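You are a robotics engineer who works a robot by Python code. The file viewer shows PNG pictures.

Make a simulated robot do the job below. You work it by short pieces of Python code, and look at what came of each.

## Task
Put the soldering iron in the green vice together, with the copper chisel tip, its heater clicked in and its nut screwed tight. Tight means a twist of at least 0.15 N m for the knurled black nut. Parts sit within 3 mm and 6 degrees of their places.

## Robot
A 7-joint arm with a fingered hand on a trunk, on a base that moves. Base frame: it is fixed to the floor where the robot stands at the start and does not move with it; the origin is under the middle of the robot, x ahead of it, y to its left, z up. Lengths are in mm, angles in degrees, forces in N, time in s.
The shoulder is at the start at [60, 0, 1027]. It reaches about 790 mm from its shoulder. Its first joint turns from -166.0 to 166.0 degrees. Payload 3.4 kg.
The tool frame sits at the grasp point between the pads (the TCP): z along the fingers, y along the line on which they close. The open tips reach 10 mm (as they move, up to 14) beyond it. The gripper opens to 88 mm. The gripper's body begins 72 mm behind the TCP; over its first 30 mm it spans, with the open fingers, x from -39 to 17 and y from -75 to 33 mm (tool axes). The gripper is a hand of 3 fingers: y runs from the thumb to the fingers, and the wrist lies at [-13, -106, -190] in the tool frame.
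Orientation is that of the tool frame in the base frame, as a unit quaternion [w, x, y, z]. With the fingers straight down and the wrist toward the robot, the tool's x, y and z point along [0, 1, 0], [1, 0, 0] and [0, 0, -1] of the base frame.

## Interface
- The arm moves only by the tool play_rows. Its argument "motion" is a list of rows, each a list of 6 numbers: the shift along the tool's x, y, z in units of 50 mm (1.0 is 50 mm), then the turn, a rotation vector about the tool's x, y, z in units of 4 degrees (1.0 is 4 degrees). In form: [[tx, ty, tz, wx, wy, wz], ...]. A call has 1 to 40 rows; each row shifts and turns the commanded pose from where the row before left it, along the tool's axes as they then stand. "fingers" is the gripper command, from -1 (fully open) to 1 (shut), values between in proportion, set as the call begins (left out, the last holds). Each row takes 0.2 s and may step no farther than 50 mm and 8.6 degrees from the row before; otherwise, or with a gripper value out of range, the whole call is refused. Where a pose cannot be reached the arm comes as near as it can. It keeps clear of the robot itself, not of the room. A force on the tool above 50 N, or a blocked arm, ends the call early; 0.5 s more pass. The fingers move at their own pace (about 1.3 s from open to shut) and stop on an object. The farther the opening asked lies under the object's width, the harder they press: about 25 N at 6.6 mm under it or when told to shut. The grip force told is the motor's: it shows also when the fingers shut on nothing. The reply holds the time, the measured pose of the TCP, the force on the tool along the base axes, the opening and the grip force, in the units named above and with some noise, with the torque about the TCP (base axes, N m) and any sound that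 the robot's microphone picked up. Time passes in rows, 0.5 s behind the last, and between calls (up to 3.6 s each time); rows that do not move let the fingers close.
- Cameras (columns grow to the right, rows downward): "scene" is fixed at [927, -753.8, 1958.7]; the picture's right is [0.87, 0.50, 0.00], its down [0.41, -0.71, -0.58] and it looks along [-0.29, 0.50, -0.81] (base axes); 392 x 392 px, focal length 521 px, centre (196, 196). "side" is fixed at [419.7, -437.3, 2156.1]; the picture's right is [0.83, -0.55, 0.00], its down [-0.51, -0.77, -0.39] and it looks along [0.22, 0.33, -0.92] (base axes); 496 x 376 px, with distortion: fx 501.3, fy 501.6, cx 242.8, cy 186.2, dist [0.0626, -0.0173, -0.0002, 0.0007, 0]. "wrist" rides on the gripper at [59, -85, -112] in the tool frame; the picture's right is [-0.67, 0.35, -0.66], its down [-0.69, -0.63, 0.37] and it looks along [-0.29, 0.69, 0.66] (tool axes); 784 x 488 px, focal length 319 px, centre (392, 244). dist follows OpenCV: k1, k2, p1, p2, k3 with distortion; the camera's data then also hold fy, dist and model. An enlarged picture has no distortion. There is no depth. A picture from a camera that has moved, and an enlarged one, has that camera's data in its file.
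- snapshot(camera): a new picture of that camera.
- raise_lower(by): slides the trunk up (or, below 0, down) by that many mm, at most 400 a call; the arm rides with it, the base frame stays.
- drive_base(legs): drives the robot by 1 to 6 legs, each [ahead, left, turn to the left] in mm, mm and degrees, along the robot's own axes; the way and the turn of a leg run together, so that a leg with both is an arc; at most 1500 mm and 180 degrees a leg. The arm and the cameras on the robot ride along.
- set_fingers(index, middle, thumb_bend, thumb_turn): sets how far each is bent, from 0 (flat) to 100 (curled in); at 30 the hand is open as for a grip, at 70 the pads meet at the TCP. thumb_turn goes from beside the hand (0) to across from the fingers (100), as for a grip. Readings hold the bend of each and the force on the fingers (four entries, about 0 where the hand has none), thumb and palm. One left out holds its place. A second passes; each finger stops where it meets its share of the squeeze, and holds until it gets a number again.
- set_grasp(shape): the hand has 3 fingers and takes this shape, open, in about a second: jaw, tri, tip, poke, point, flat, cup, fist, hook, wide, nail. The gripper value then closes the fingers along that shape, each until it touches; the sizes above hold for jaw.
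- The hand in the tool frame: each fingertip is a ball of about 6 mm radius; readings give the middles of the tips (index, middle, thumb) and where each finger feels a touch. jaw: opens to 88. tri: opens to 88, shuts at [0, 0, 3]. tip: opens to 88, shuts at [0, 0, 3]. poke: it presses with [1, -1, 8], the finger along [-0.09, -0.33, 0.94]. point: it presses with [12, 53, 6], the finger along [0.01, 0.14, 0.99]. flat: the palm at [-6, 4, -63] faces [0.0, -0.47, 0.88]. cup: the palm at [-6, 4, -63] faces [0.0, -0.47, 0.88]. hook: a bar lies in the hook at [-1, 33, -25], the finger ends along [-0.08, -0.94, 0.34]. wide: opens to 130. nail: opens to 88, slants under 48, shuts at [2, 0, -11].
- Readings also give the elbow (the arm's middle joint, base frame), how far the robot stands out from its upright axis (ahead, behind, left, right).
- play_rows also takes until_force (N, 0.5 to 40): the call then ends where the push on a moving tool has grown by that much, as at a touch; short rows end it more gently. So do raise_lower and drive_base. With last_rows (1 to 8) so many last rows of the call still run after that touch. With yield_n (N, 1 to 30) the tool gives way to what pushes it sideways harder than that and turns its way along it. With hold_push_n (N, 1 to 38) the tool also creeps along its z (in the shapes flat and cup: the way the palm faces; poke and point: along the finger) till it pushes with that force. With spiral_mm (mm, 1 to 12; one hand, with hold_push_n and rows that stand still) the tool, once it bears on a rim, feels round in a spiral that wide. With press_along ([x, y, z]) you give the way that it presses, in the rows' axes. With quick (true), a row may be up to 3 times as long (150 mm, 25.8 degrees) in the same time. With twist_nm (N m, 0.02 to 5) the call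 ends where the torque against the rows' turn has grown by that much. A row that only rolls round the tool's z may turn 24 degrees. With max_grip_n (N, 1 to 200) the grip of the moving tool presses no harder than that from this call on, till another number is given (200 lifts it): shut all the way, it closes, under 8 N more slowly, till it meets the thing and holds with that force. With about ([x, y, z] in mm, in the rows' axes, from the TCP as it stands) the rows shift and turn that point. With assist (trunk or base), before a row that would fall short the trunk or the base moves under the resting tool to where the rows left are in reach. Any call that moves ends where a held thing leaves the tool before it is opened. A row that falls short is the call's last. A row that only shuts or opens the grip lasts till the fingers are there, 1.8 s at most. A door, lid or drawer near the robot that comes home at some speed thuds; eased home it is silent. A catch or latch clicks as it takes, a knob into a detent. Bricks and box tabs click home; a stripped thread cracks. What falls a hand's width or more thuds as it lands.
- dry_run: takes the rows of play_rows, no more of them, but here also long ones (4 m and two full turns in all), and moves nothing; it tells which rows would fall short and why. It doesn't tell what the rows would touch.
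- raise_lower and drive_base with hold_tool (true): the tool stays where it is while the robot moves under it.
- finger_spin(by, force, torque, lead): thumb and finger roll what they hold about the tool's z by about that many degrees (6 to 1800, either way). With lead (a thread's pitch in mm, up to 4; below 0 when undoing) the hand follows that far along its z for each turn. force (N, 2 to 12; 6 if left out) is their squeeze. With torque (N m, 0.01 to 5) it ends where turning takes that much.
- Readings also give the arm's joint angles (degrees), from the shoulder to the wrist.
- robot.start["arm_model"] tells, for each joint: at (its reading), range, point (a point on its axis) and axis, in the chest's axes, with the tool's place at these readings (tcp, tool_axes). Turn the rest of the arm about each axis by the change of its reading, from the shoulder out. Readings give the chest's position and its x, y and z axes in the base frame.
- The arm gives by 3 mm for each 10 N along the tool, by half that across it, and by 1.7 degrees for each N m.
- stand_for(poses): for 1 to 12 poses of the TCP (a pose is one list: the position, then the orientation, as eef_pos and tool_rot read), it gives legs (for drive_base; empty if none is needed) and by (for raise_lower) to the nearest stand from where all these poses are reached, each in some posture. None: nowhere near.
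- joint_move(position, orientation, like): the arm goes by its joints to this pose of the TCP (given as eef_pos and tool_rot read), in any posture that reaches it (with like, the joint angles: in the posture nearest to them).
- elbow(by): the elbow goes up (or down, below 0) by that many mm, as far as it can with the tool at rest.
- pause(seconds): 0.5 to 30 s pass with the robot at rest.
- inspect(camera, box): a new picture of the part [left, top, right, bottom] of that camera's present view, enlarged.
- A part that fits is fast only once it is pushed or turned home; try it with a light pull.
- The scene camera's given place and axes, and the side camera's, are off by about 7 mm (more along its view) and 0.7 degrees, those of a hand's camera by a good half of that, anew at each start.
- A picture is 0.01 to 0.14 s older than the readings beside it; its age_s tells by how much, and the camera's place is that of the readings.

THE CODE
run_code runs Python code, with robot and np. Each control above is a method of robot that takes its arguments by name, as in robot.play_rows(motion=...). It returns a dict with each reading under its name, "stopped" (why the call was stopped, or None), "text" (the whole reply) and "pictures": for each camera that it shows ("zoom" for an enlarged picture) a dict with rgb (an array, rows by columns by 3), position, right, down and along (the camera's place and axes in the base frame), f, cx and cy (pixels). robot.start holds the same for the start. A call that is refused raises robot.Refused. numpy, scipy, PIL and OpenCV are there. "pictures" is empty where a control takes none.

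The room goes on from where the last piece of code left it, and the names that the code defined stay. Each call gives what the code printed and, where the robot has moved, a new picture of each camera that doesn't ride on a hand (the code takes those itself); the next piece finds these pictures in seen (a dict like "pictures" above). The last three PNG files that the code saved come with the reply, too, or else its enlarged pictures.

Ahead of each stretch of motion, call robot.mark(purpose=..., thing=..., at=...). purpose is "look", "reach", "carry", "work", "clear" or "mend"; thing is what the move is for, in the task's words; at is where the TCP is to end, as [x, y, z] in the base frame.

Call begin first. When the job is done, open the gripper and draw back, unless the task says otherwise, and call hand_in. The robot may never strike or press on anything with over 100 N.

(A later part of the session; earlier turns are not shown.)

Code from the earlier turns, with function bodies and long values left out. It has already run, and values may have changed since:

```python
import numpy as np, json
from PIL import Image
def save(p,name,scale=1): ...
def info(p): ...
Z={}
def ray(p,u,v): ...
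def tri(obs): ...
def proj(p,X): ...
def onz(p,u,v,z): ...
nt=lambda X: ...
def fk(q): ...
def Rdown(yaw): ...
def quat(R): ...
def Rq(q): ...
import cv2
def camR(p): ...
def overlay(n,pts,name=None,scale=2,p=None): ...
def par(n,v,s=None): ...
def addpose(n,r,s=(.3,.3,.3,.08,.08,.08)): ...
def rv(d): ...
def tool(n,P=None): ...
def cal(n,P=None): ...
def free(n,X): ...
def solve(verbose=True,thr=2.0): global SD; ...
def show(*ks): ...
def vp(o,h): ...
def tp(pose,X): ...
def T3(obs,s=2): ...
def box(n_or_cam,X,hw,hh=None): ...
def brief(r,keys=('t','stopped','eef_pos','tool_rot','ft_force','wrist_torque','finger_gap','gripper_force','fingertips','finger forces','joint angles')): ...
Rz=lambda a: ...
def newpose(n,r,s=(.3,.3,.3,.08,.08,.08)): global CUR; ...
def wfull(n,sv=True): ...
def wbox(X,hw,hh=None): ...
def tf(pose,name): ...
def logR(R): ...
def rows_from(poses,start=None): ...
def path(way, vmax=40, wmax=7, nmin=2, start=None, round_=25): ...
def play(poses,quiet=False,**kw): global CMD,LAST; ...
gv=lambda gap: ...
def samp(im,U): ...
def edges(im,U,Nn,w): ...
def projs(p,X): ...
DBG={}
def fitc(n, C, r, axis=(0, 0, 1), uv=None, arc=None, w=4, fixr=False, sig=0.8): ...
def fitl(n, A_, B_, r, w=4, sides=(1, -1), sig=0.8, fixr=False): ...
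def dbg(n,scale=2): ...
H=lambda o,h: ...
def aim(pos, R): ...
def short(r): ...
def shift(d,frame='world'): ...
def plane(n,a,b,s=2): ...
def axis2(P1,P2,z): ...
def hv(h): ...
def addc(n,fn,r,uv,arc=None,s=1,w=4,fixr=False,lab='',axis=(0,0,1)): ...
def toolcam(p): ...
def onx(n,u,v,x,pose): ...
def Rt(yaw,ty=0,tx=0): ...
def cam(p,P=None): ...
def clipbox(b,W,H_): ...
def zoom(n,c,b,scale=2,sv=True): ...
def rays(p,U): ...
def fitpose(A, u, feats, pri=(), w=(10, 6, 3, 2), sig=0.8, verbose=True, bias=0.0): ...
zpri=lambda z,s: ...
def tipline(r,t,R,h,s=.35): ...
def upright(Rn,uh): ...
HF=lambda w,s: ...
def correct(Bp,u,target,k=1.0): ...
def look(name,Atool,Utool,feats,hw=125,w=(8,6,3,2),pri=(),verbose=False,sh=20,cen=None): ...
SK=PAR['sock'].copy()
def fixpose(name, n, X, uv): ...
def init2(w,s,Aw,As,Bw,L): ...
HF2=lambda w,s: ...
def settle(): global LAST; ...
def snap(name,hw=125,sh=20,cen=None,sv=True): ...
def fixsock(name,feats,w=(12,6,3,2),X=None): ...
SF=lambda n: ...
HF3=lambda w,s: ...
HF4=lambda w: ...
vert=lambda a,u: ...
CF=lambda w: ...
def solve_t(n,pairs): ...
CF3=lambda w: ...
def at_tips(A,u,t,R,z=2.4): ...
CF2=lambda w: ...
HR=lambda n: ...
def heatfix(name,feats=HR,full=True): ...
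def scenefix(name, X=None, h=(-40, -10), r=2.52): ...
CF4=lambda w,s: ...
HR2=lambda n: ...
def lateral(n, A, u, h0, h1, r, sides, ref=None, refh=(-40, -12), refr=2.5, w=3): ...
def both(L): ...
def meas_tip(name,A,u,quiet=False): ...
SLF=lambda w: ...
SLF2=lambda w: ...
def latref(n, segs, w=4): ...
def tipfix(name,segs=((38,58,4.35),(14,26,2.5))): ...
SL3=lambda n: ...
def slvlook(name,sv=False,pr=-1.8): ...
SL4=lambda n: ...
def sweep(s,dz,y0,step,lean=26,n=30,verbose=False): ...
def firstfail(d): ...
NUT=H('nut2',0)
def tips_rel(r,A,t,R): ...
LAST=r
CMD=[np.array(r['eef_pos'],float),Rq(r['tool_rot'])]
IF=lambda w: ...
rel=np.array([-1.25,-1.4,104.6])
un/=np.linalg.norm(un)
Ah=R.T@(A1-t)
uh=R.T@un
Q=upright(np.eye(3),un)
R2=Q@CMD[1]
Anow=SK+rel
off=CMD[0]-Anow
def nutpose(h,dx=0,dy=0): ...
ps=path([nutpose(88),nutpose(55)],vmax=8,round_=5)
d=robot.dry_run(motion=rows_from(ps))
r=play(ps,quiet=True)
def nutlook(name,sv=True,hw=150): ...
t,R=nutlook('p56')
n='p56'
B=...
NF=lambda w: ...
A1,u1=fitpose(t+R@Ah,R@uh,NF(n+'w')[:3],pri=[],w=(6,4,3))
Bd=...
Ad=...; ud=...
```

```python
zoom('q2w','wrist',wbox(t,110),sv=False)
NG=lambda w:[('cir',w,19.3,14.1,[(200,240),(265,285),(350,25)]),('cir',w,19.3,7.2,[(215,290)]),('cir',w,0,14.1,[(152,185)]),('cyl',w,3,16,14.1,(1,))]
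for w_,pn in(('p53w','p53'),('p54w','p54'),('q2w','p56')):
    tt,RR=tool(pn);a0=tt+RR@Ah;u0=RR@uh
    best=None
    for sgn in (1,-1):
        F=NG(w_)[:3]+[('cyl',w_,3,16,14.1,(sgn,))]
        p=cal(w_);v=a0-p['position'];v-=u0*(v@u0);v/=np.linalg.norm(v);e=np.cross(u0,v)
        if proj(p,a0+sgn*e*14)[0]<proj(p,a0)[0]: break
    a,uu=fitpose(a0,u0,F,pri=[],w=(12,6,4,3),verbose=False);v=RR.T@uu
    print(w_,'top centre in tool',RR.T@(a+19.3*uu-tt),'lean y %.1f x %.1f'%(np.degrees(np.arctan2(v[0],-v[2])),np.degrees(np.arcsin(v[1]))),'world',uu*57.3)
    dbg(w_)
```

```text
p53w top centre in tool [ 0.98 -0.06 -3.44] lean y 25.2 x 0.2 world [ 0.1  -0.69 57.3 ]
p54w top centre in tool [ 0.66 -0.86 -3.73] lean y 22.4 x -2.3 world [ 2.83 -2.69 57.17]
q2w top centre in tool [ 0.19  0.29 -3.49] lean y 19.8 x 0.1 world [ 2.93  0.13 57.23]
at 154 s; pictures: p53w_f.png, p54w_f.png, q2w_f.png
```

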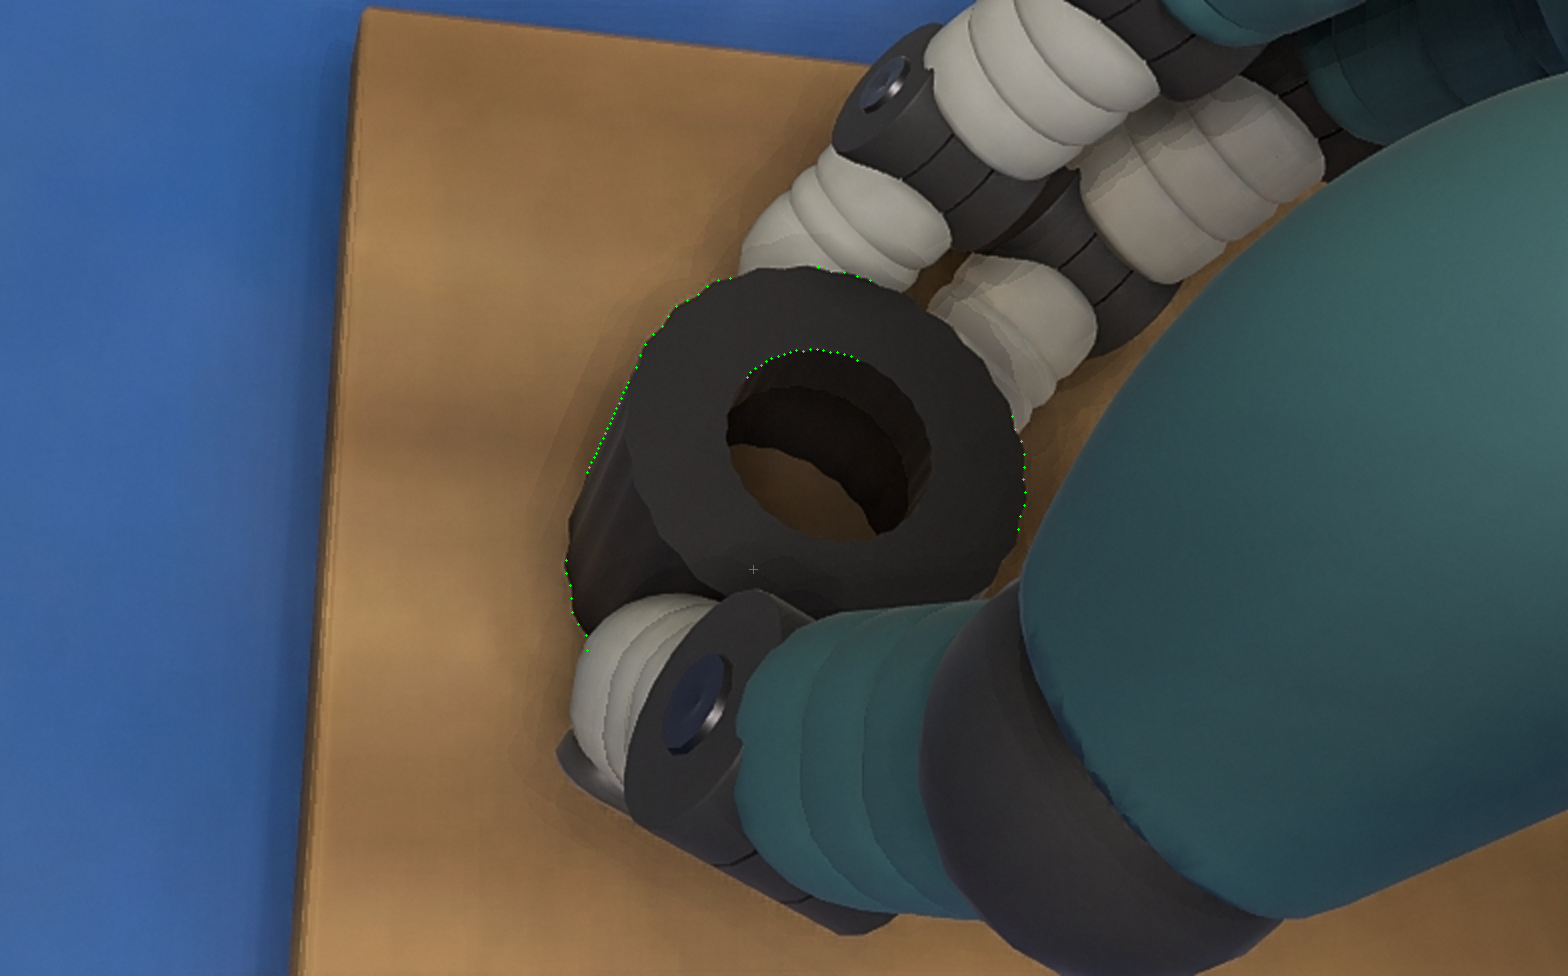

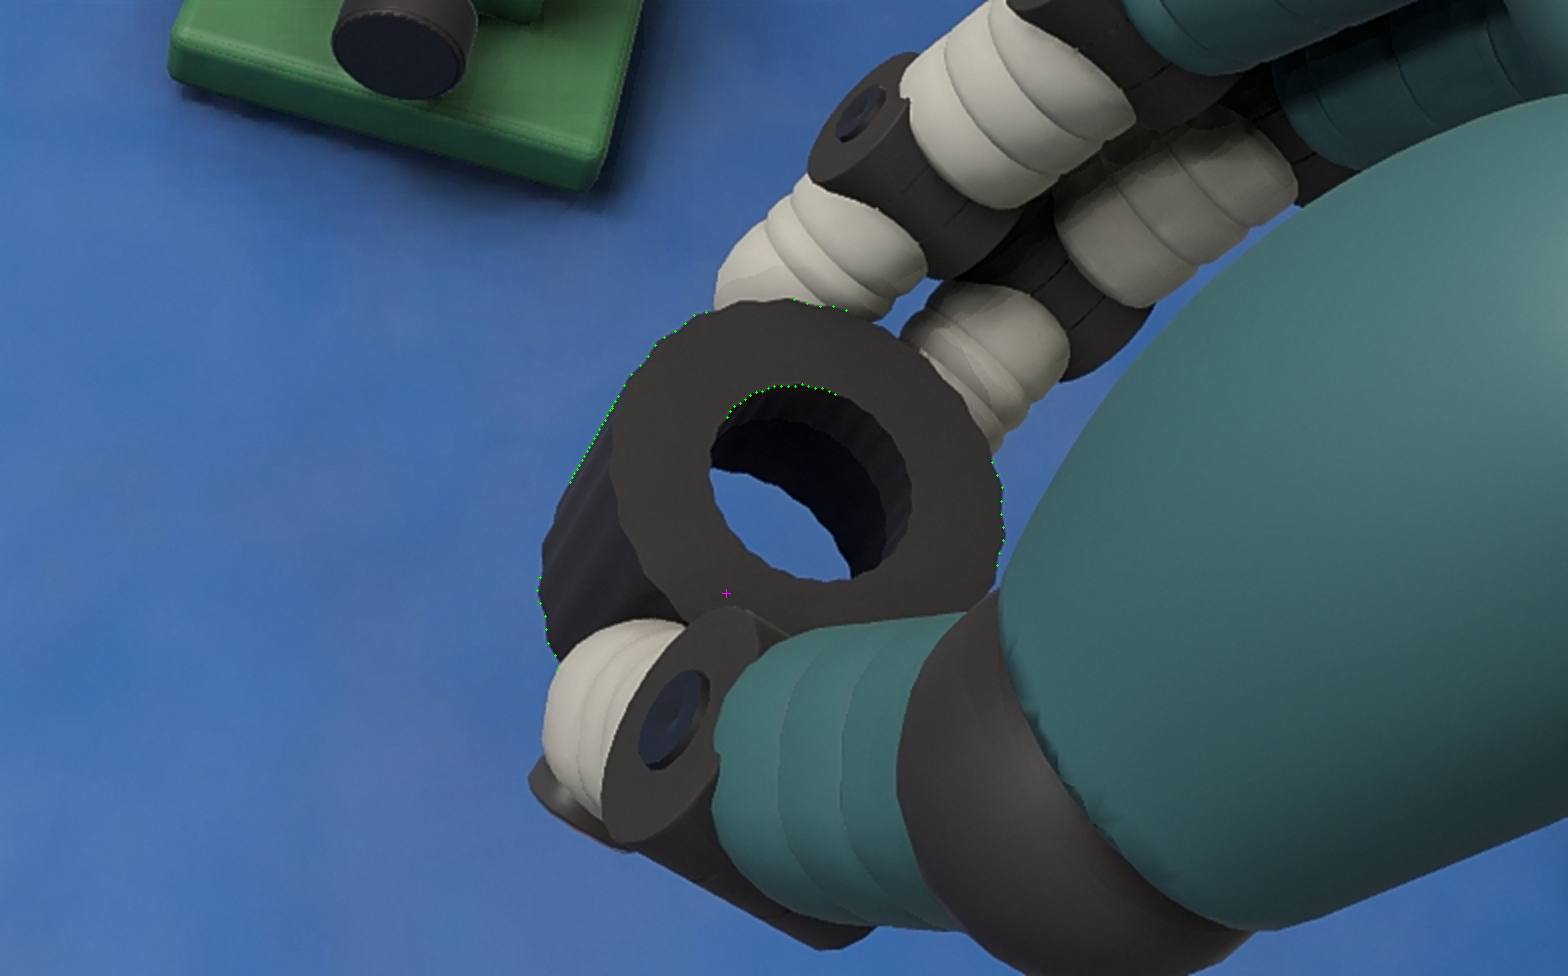

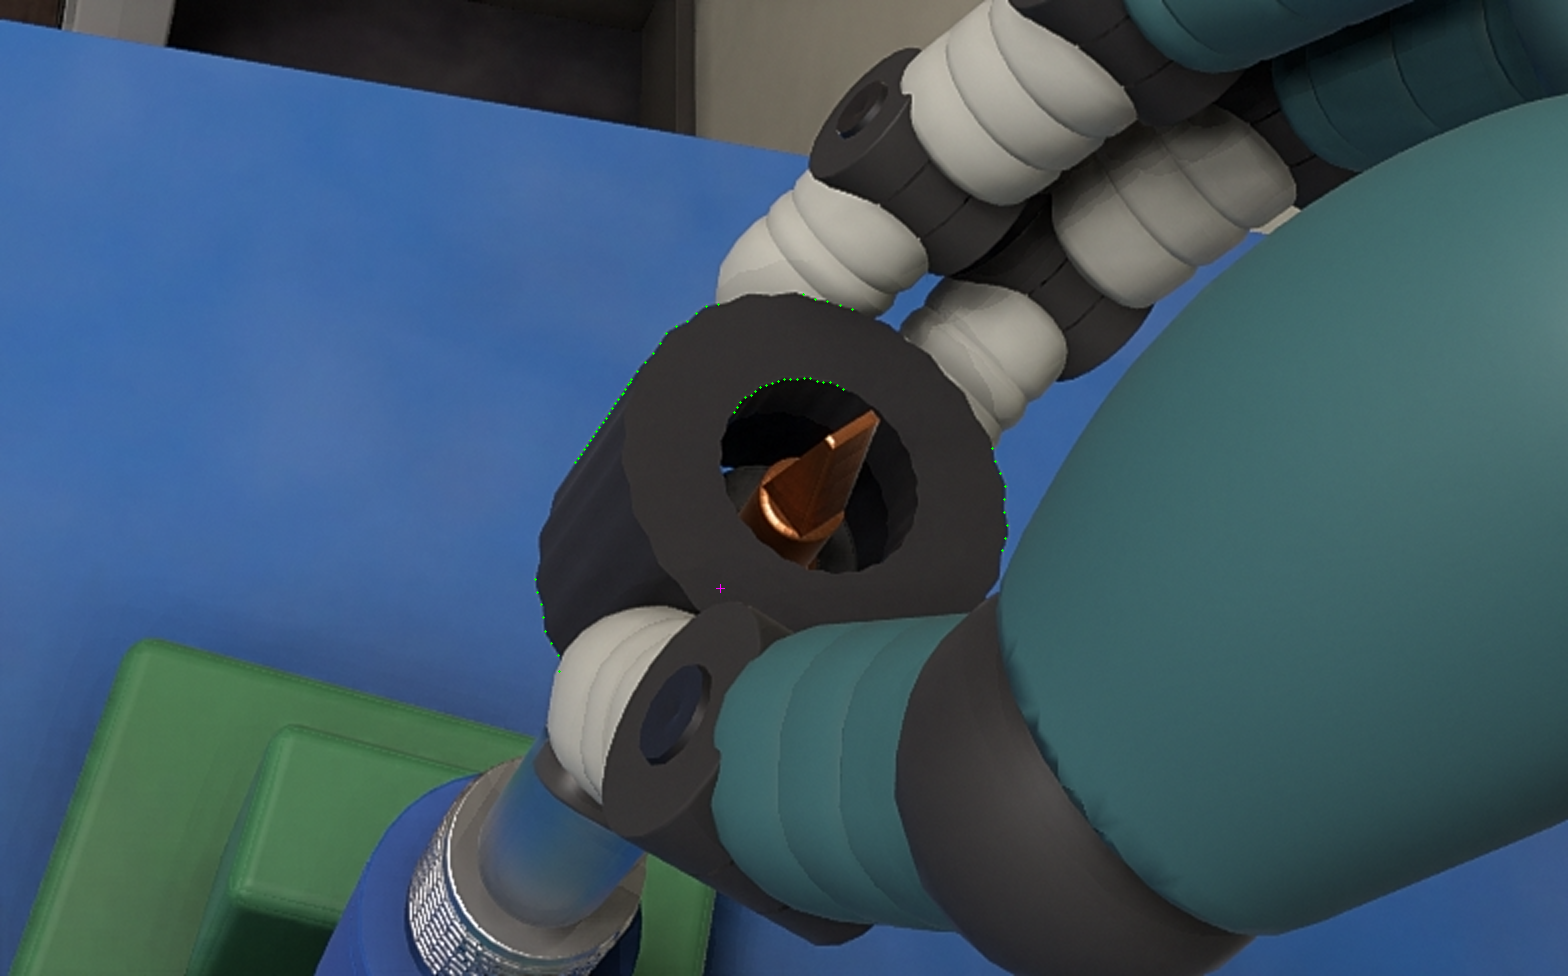

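```python
p0=CMD[0];Rc=CMD[1];p1=p0+[-0.2,-1.8,0]
ps=[(p0+[-.1,-1,0],Rc),(p1+[0,0,-.5],Rc)]+[(p1+[0,0,-z],Rc) for z in (1.5,3,4.5,6,8,11,15,20,25,30,35,40,44,47,48.5)]
r=play(ps,quiet=True,until_force=2.5);short(r)
t,R=nutlook('p57')
```

```text
err to aim [ 0.29  0.33 -0.58] [ 0.1  -0.24  0.16]
t=158.5; eef_pos=[640.6, 169.9, 932.5]; ft_force=[0.7, 0.6, 0.1]; wrist_torque=[0.02, 0.0, 0.0]; finger_gap=20.0; gripper_force=4.0; fingertips=[[5.1, 16.1, 3.3], [-8.9, 16.6, 4.4], [1.2, -17.9, 2.3]]; finger forces=[2.6, 2.4, 0.0, 0.0, 4.1, 0.1]; bend=[61.0, 61.0, 60.0, 100.0] | stopped: None
   > touch: [[4.1, 12.2, 3.0], [-7.5, 12.1, 3.3], [0.4, -14.0, 2.8]]
at 159 s; pictures: scene, side, p57w.png, p57s.png, p57d.png
```

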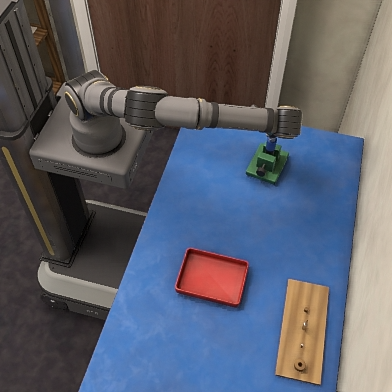

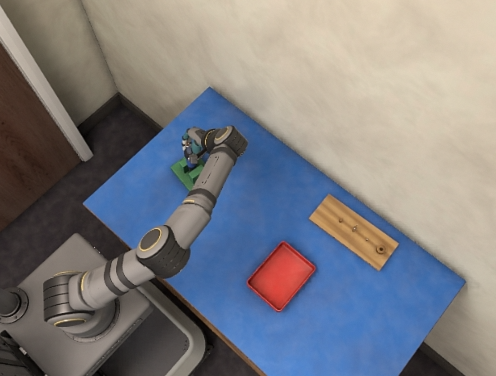

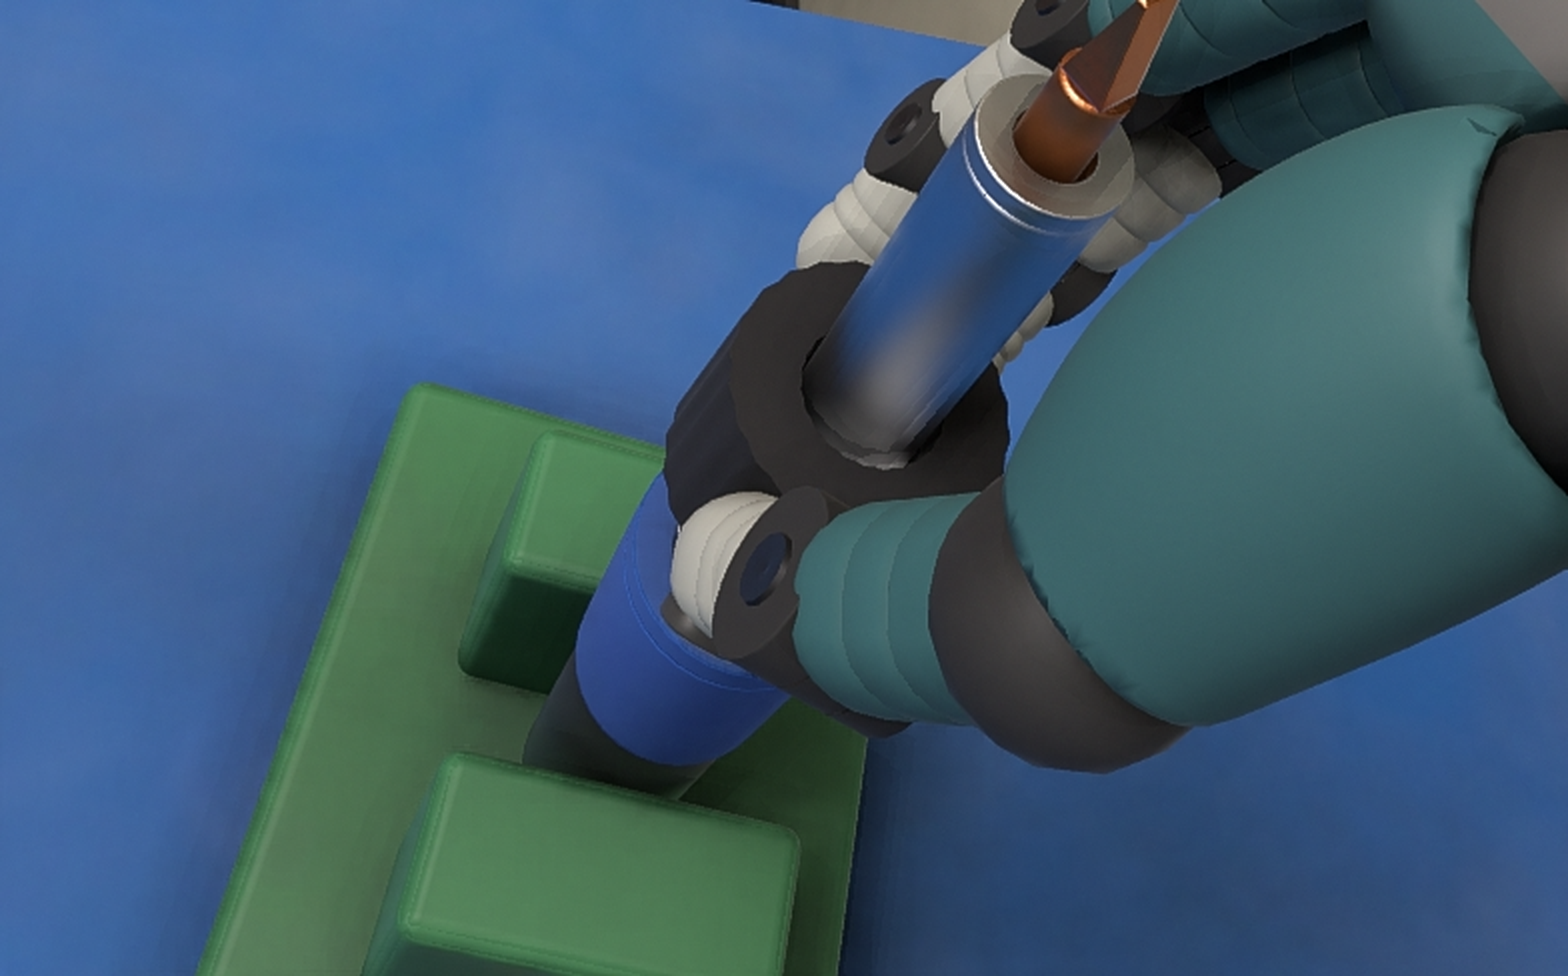

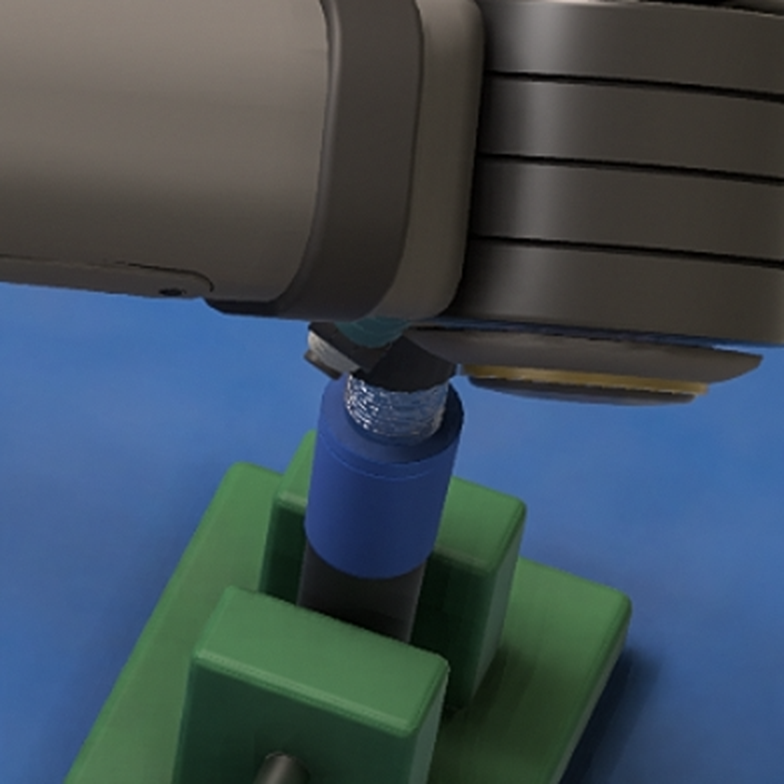

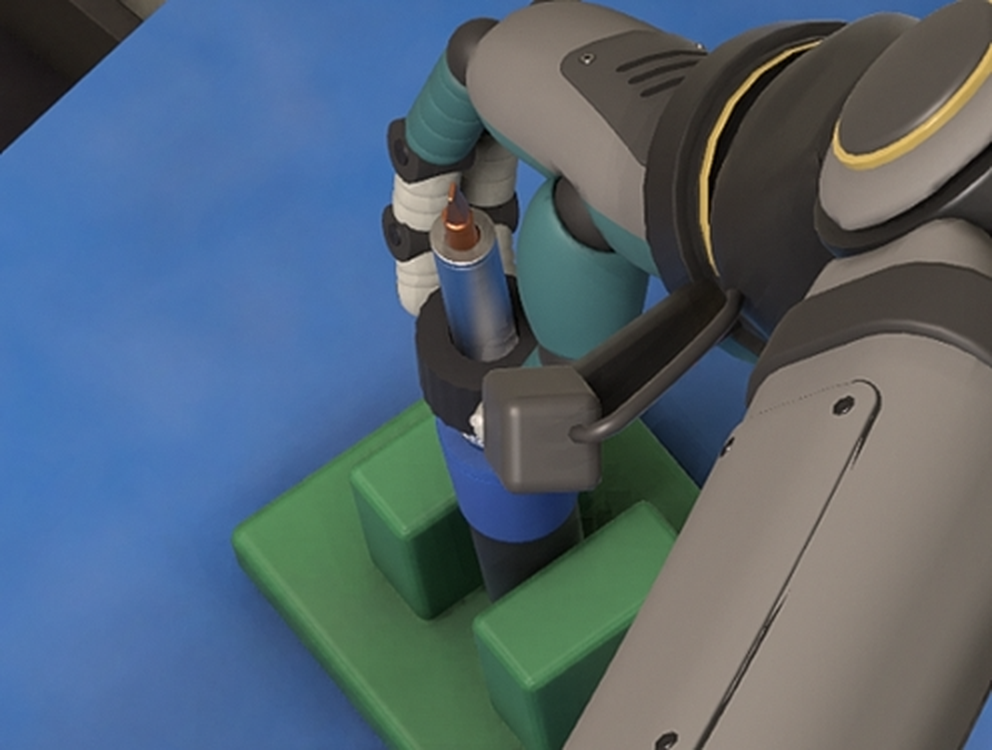

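```python
n='p57'
def ironfit(w,t_=None,wins=(14,8,4,2),verbose=False):
    return fitpose(SK if t_ is None else t_,[0,0,1],[('cir',w,65.3,6.5,[(200,250),(345,40)]),('cyl',w,38,58,6.5,(1,-1)),('cyl',w,-40,-26,13.4,(1,))],pri=[lambda a,u:u[:2]/.006],w=wins,verbose=verbose)
B,ub=ironfit(n+'w',verbose=True);print('iron',B-SK,ub*57.3)
NH=lambda w:[('cir',w,19.3,14.1,[(200,240),(0,25)]),('cir',w,19.3,7.2,[(80,125),(185,215)]),('cir',w,0,14.1,[(160,185)]),('cyl',w,3,16,14.1,(sgn,))]
tt,RR=tool('p56');Ah=RR.T@(a-tt);uh=RR.T@uu
A1,u1=fitpose(t+R@Ah,R@uh,NH(n+'w'),pri=[lambda a_,u_:((a_-t-R@Ah)@cal(n+'w')['along'])/.5],w=(8,5,3));v=R.T@u1
print('lean y %.1f x %.1f'%(np.degrees(np.arctan2(v[0],-v[2])),np.degrees(np.arcsin(v[1]))),u1*57.3,'nut rel iron',A1-B,'top',A1+19.3*u1-B);dbg(n+'w')
zoom('q3w','wrist',wbox(SK+[0,0,70],170))
```

```text
('cir', 'p57w', 65.3, 6.5) 0 med 0.02 mad 0.13
    ('cyl', 'p57w', 38, 58) 1 med -0.05 mad 0.20
    ('cyl', 'p57w', 38, 58) -1 med -0.12 mad 0.11
    ('cyl', 'p57w', -40, -26) 1 med -0.02 mad 0.40
   sd [0.12 0.47 0.36 0.37 0.13]
iron [ 0.95 -1.    0.3 ] [-0.07 -0.09 57.3 ]
    ('cir', 'p57w', 19.3, 14.1) 0 med -0.04 mad 0.36
    ('cir', 'p57w', 19.3, 7.2) 0 med -0.03 mad 0.14
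    ('cir', 'p57w', 0, 14.1) 0 med 0.00 mad 0.08
    ('cyl', 'p57w', 3, 16) 1 med 0.03 mad 0.05
   sd [0.09 0.29 0.35 0.59 0.4 ]
lean y 18.6 x 0.2 [ 3.92 -0.14 57.17] nut rel iron [-1.14  0.29  4.29] top [ 0.18  0.25 23.54]
at 159 s; pictures: p57w_f.png, q3w.png
```

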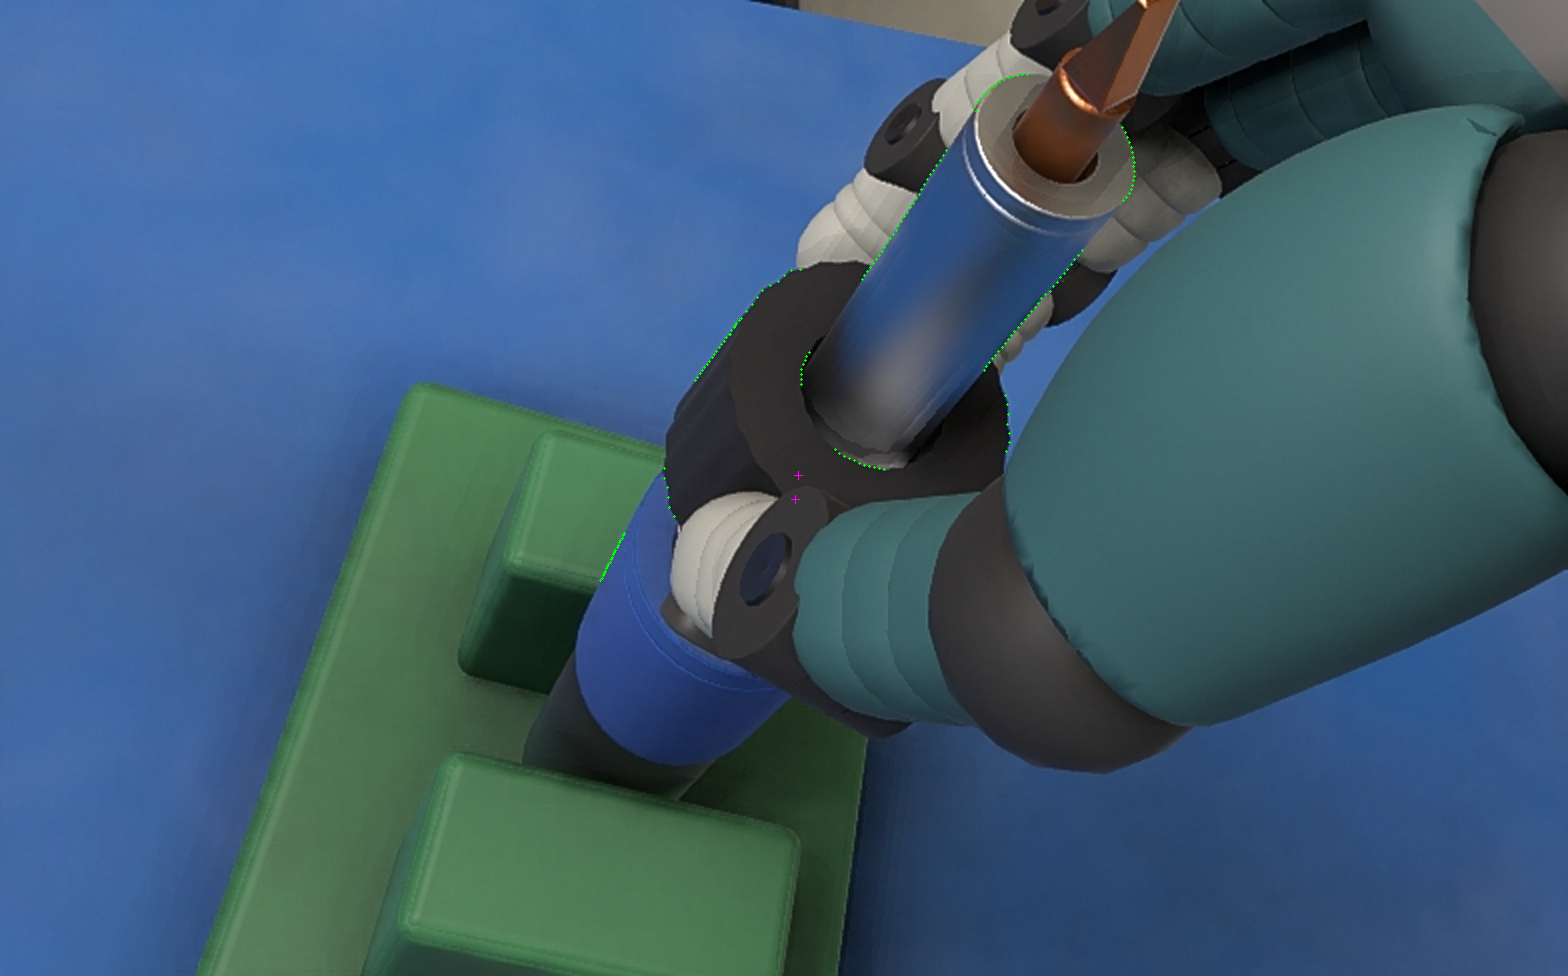

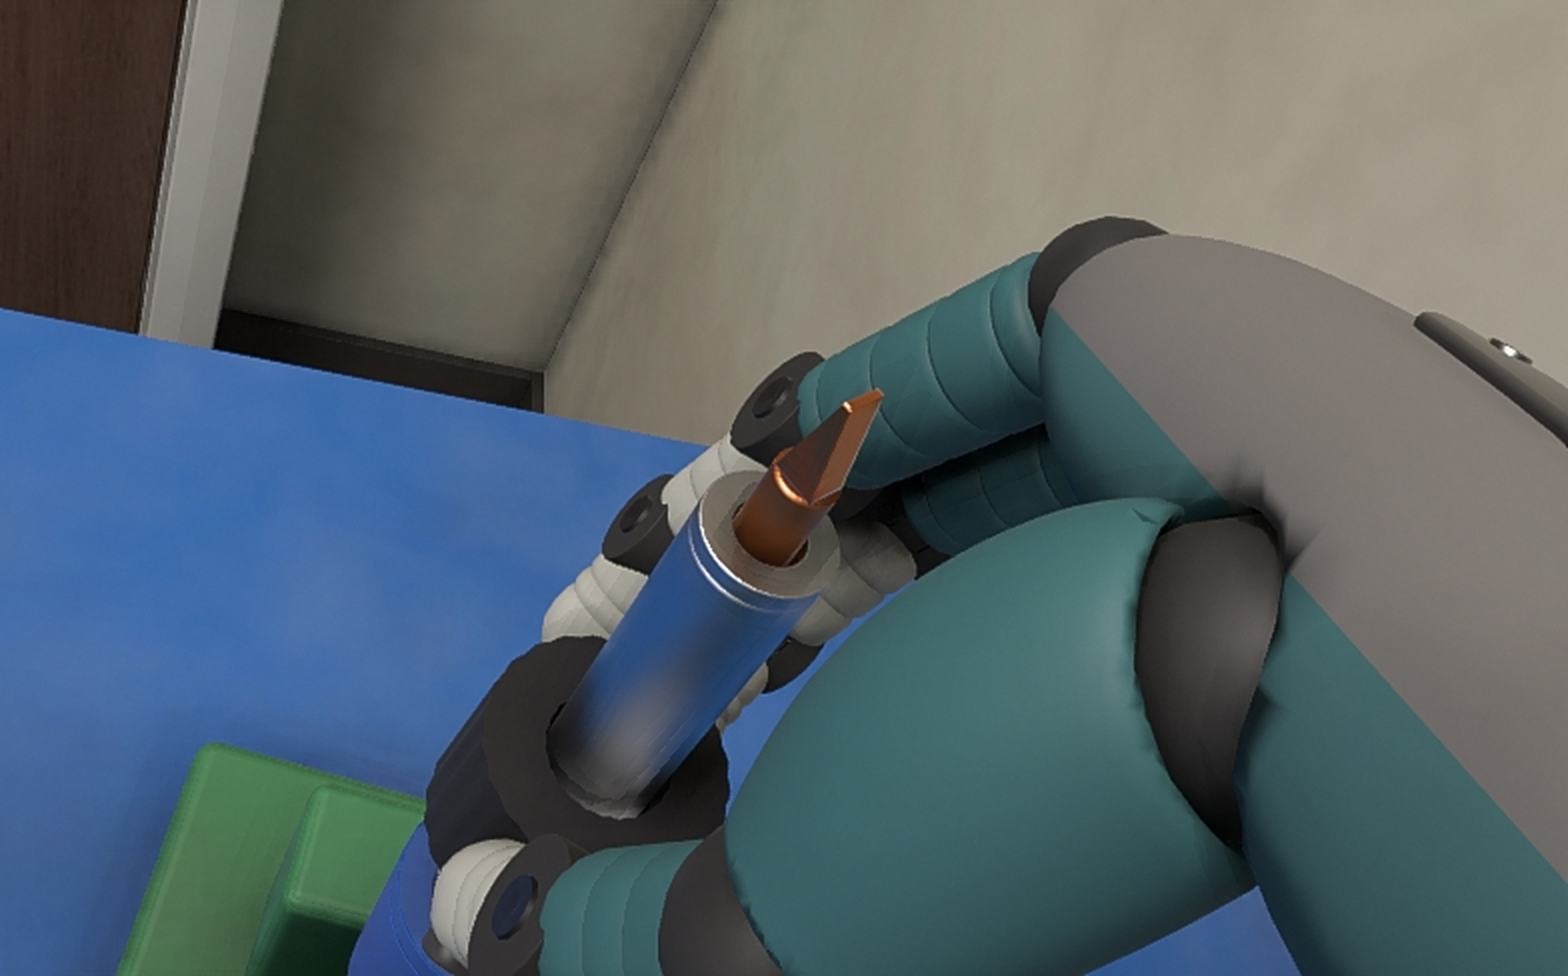

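```python
Q=rv(logR(upright(np.eye(3),u1))*0.9);top=A1+19.3*u1
p1=CMD[0]+(Q@(t-top)-(t-top))+[-0.15,-0.2,0];R2=Q@CMD[1]
ps=[((CMD[0]+p1)/2,rv(logR(Q)/2)@CMD[1]),(p1+[0,0,-.5],R2)]+[(p1+[0,0,-z],R2) for z in np.arange(1.5,15,1.2)]
r=play(ps,quiet=True,until_force=2.5);short(r)
t,R=nutlook('p58',sv=False,hw=165);n='p58'
tt,RR=tool('p57');Ah=RR.T@(A1-tt);uh=RR.T@u1
B,ub=ironfit(n+'w');print('iron',B-SK,ub*57.3)
A1,u1=fitpose(t+R@Ah,R@uh,NH(n+'w'),pri=[lambda a_,u_:((a_-t-R@Ah)@cal(n+'w')['along'])/.5],w=(8,5,3));v=R.T@u1
print('lean y %.1f x %.1f'%(np.degrees(np.arctan2(v[0],-v[2])),np.degrees(np.arcsin(v[1]))),u1*57.3,'nut rel iron',A1-B,'top',A1+19.3*u1-B);dbg(n+'w');save(Z[n+'s'],n+'s.png',2);save(Z[n+'d'],n+'d.png',2)
```

```text
err to aim [0.35 0.63 7.51] [-0.09  0.05  0.05]
t=161.2; eef_pos=[640.7, 170.0, 925.8]; ft_force=[0.5, -0.3, 1.3]; wrist_torque=[0.0, -0.02, 0.02]; finger_gap=20.6; gripper_force=5.8; fingertips=[[5.2, 14.9, 3.3], [-9.1, 15.0, 3.1], [1.2, -17.9, 2.3]]; finger forces=[2.8, 3.0, 0.0, 0.0, 5.8, 0.0]; bend=[62.0, 62.0, 60.0, 100.0] | stopped: stopped in row 11: the force on the tool changed by as much as was asked; the commanded pose now lies on the row's line, as far along as the tool got
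   > touch: [[3.5, 11.5, 3.1], [-9.2, 11.2, 3.1], [0.4, -15.8, 2.8]]
   > stopped in row 11: the force on the tool changed by as much as was asked; the commanded pose now lies on the row's line, as far along as the tool got
iron [ 1.07 -1.09  0.35] [ 0.13  0.04 57.3 ]
    ('cir', 'p58w', 19.3, 14.1) 0 med 0.00 mad 0.23
    ('cir', 'p58w', 19.3, 7.2) 0 med -0.09 mad 0.13
    ('cir', 'p58w', 0, 14.1) 0 med 0.06 mad 0.34
    ('cyl', 'p58w', 3, 16) 1 med 0.06 mad 0.08
   sd [0.13 0.43 0.5  0.77 0.45]
lean y 19.0 x -0.8 [ 0.16 -0.73 57.3 ] nut rel iron [ 0.05  0.52 -1.91] top [ 0.1   0.27 17.39]
at 161 s; pictures: scene, side, p58w_f.png, p58s.png, p58d.png
```

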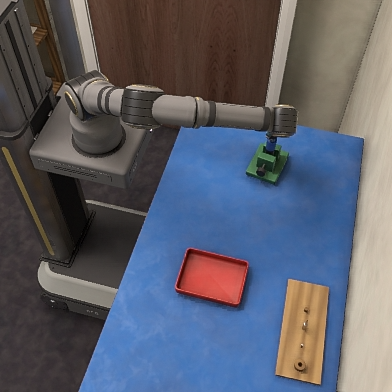

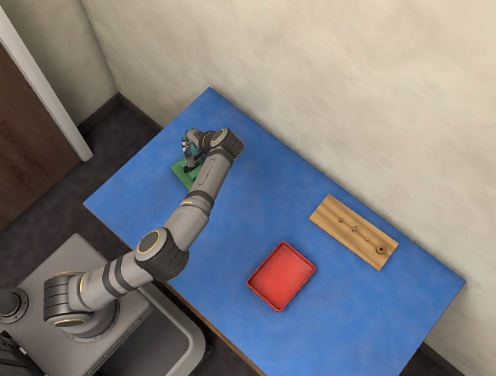

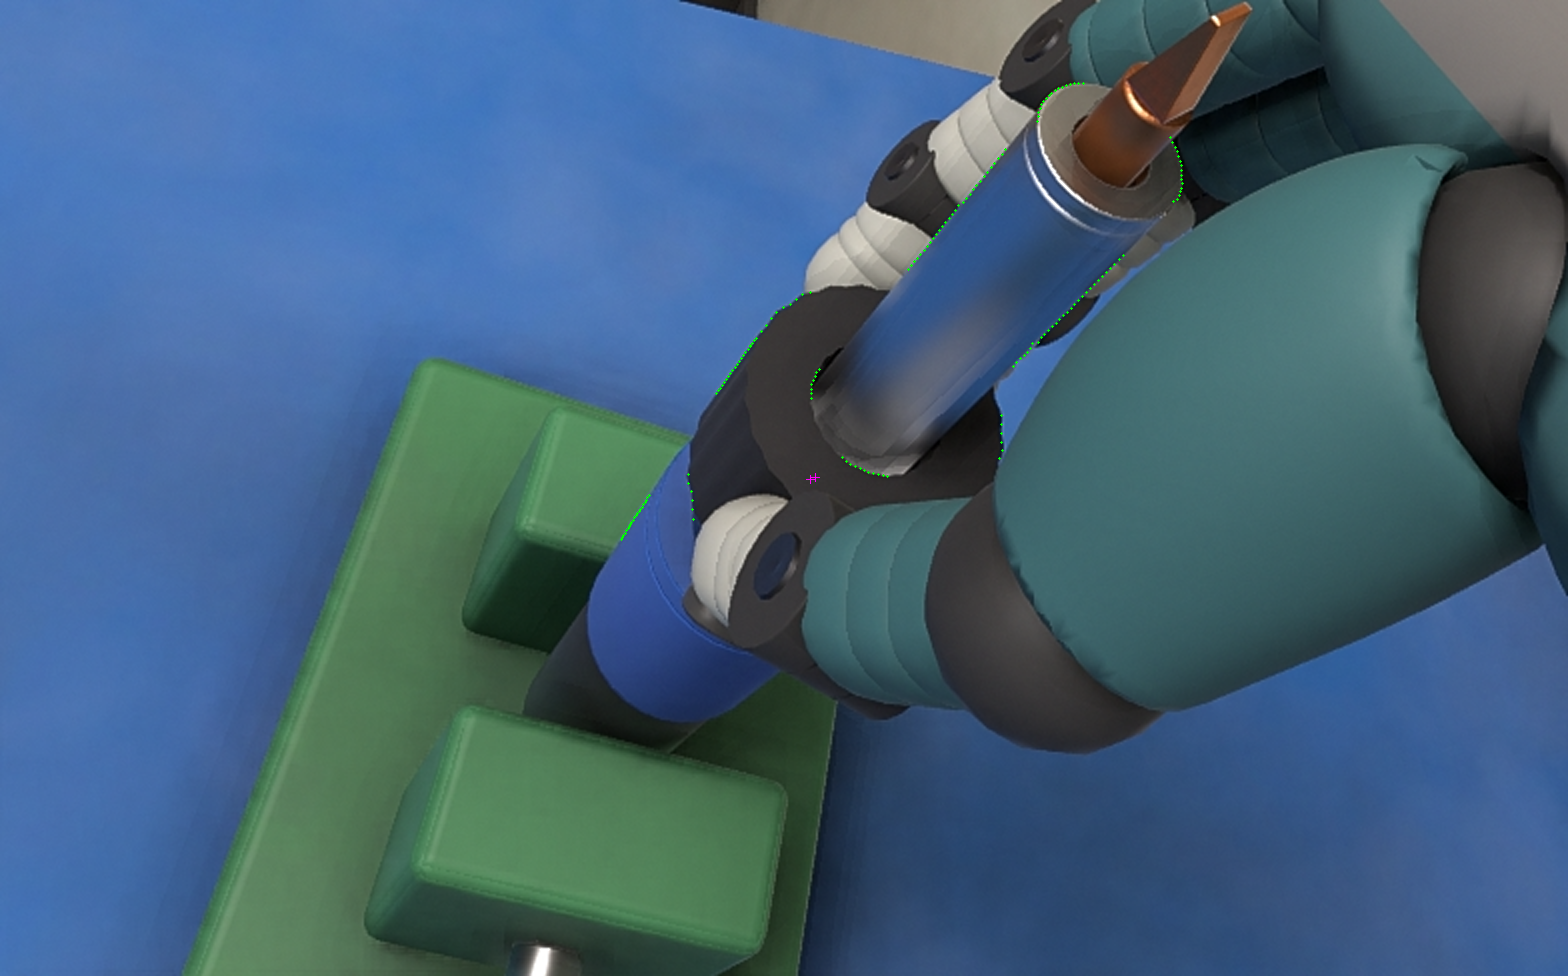

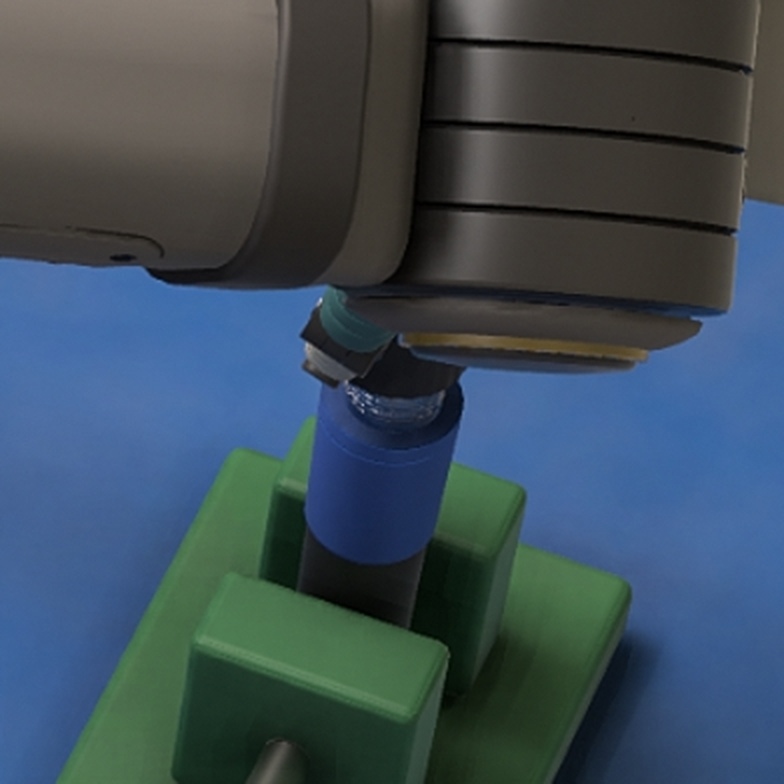

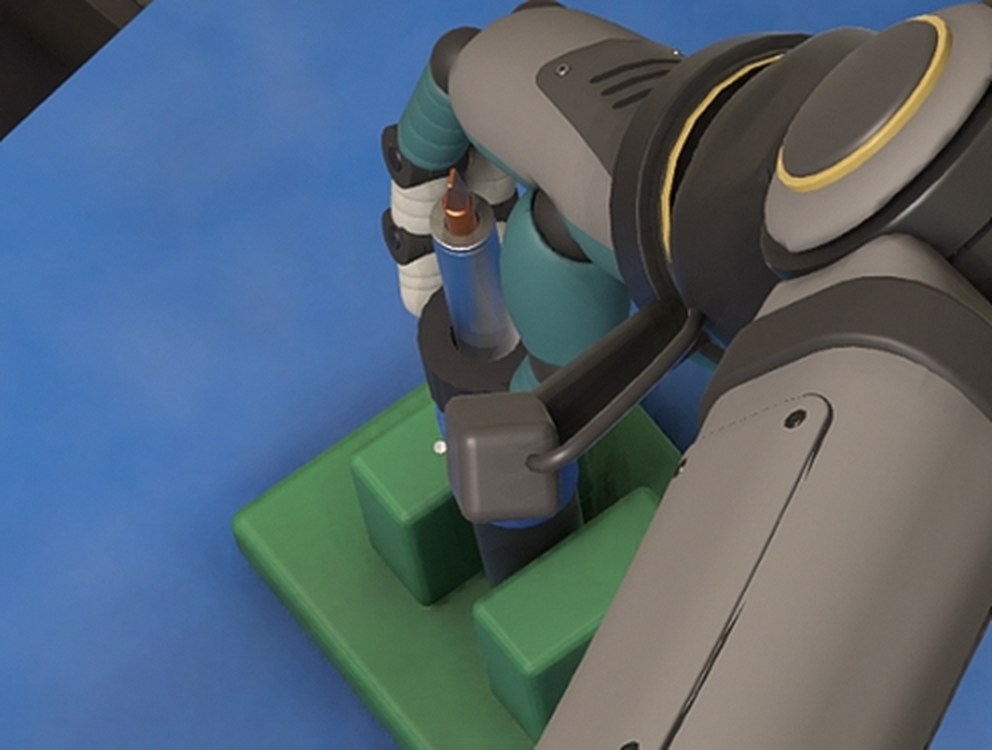

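```python
w_='p51w';p=cal(w_);An,_=fitpose(NUT,[0,0,1],[('cir',w_,19.3,14.1,[(200,30)]),('cir',w_,19.3,7.2,[(30,190)]),('cir',w_,0,14.1,[(60,170)])],pri=[vert],w=(20,10,5,3),verbose=False);DBG.pop(w_,None)
im=np.asarray(p['rgb']).astype(float);g=np.clip(im*3.2,0,255).astype(np.uint8);g=cv2.resize(g[150:300,330:490],None,fx=6,fy=6,interpolation=cv2.INTER_CUBIC)
an=np.linspace(0,2*np.pi,72)
for h,r_,c in((0,9.5,(255,0,0)),(0,10.5,(0,255,0)),(15.3,7.2,(0,255,255)),(16.3,7.2,(255,255,0))):
    for U in projs(p,An+np.c_[r_*np.cos(an),r_*np.sin(an),h+0*an]): cv2.circle(g,(int((U[0]-330+.5)*6),int((U[1]-150+.5)*6)),1,c,-1)
Image.fromarray(g).save('nutin.png')
zoom('q4s','scene',box('scene',SK+[0,0,-8],10))
```

```text
at 161 s; pictures: nutin.png, q4s.png
```

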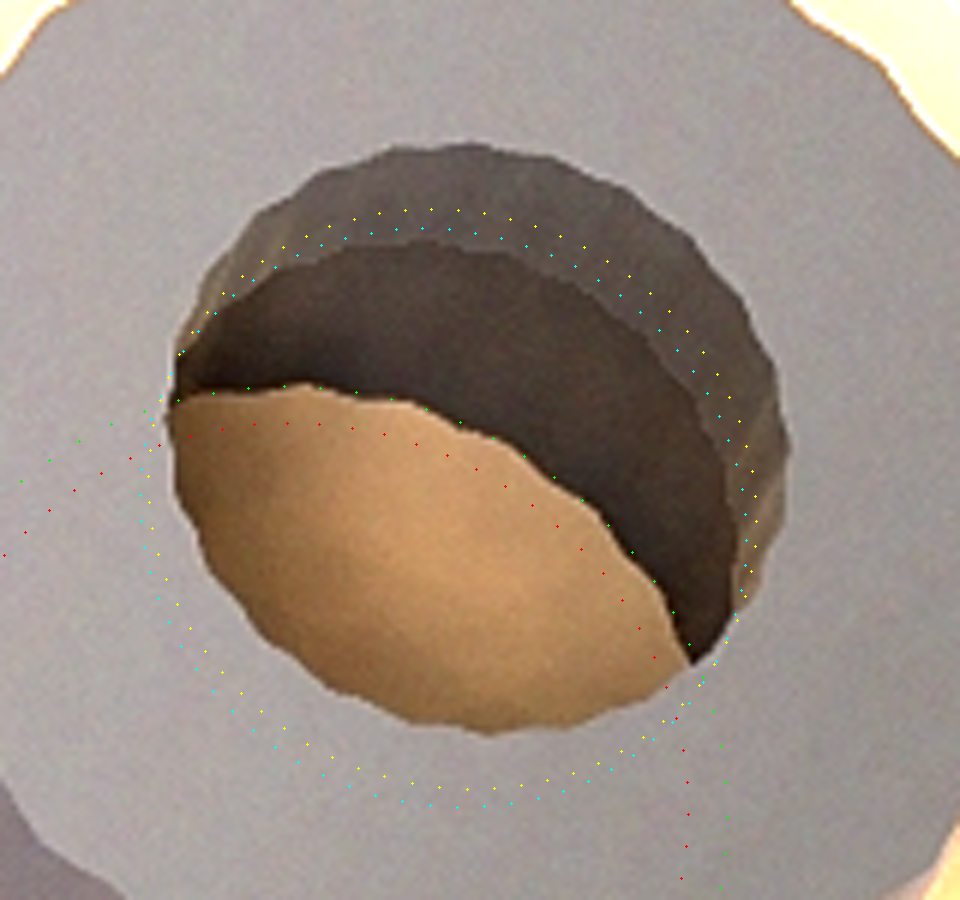

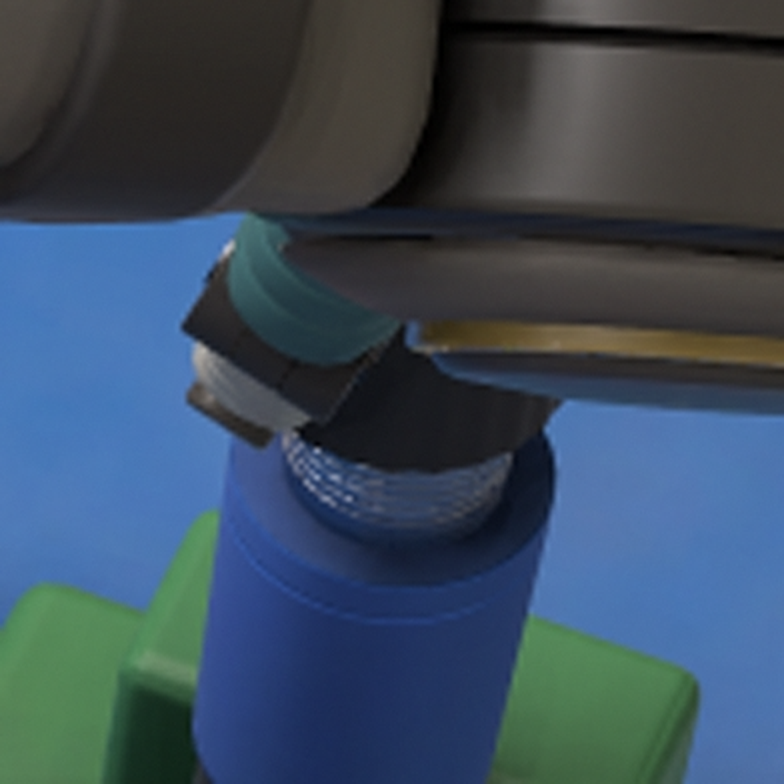

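```python
def nuth(ns,h0,arcs=[(30,110)],ref=((-36,-24,13.4),)):
    # height of the nut's lower face over the collar's top, from a fixed camera
    p=cal(ns)
    a,_=fitpose(SK+[0,0,h0],[0,0,1],[('cir',ns,0,14.1,arcs)],pri=[vert,lambda a,u:(a-SK)[:2]/.01],w=(14,8,4,3),verbose=False);return a[2]-SK[2]
print('nut bottom h',nuth('q4s',-1));dbg('q4s')
Rz=lambda a:rv([0,0,a])
def turnposes(c,ang,dz=0,wmax=8.2,start=None,ease=3):
    p0,R0=start or CMD;n=int(np.ceil(abs(ang)/wmax))+ease
    v=np.minimum(1,np.minimum(np.arange(1,n+1),np.arange(n,0,-1))/(ease+1));s=np.cumsum(v)/v.sum()
    return [(c+Rz(ang*k)@(p0-c)+[0,0,dz*k],Rz(ang*k)@R0) for k in s]
c=CMD[0]+(B-t);print(B-t)
ps=turnposes(c,-200,-0.8)
d=robot.dry_run(motion=rows_from(ps));print(len(ps),d['text'])
yaw=lambda R:np.degrees(np.arctan2(R[1,1],R[0,1]))
print(yaw(CMD[1]))
```

```text
nut bottom h -1.010692378787894
[  1.35  -0.7  -13.72]
28 every row is in reach
fingertips at the last pose, as now bent (base frame): [[641.0, 151.0, 924.0], [628.0, 158.0, 919.0], [654.0, 183.0, 922.0]]
79.77692100352584
at 161 s; pictures: scene, side, q4s_f.png
```

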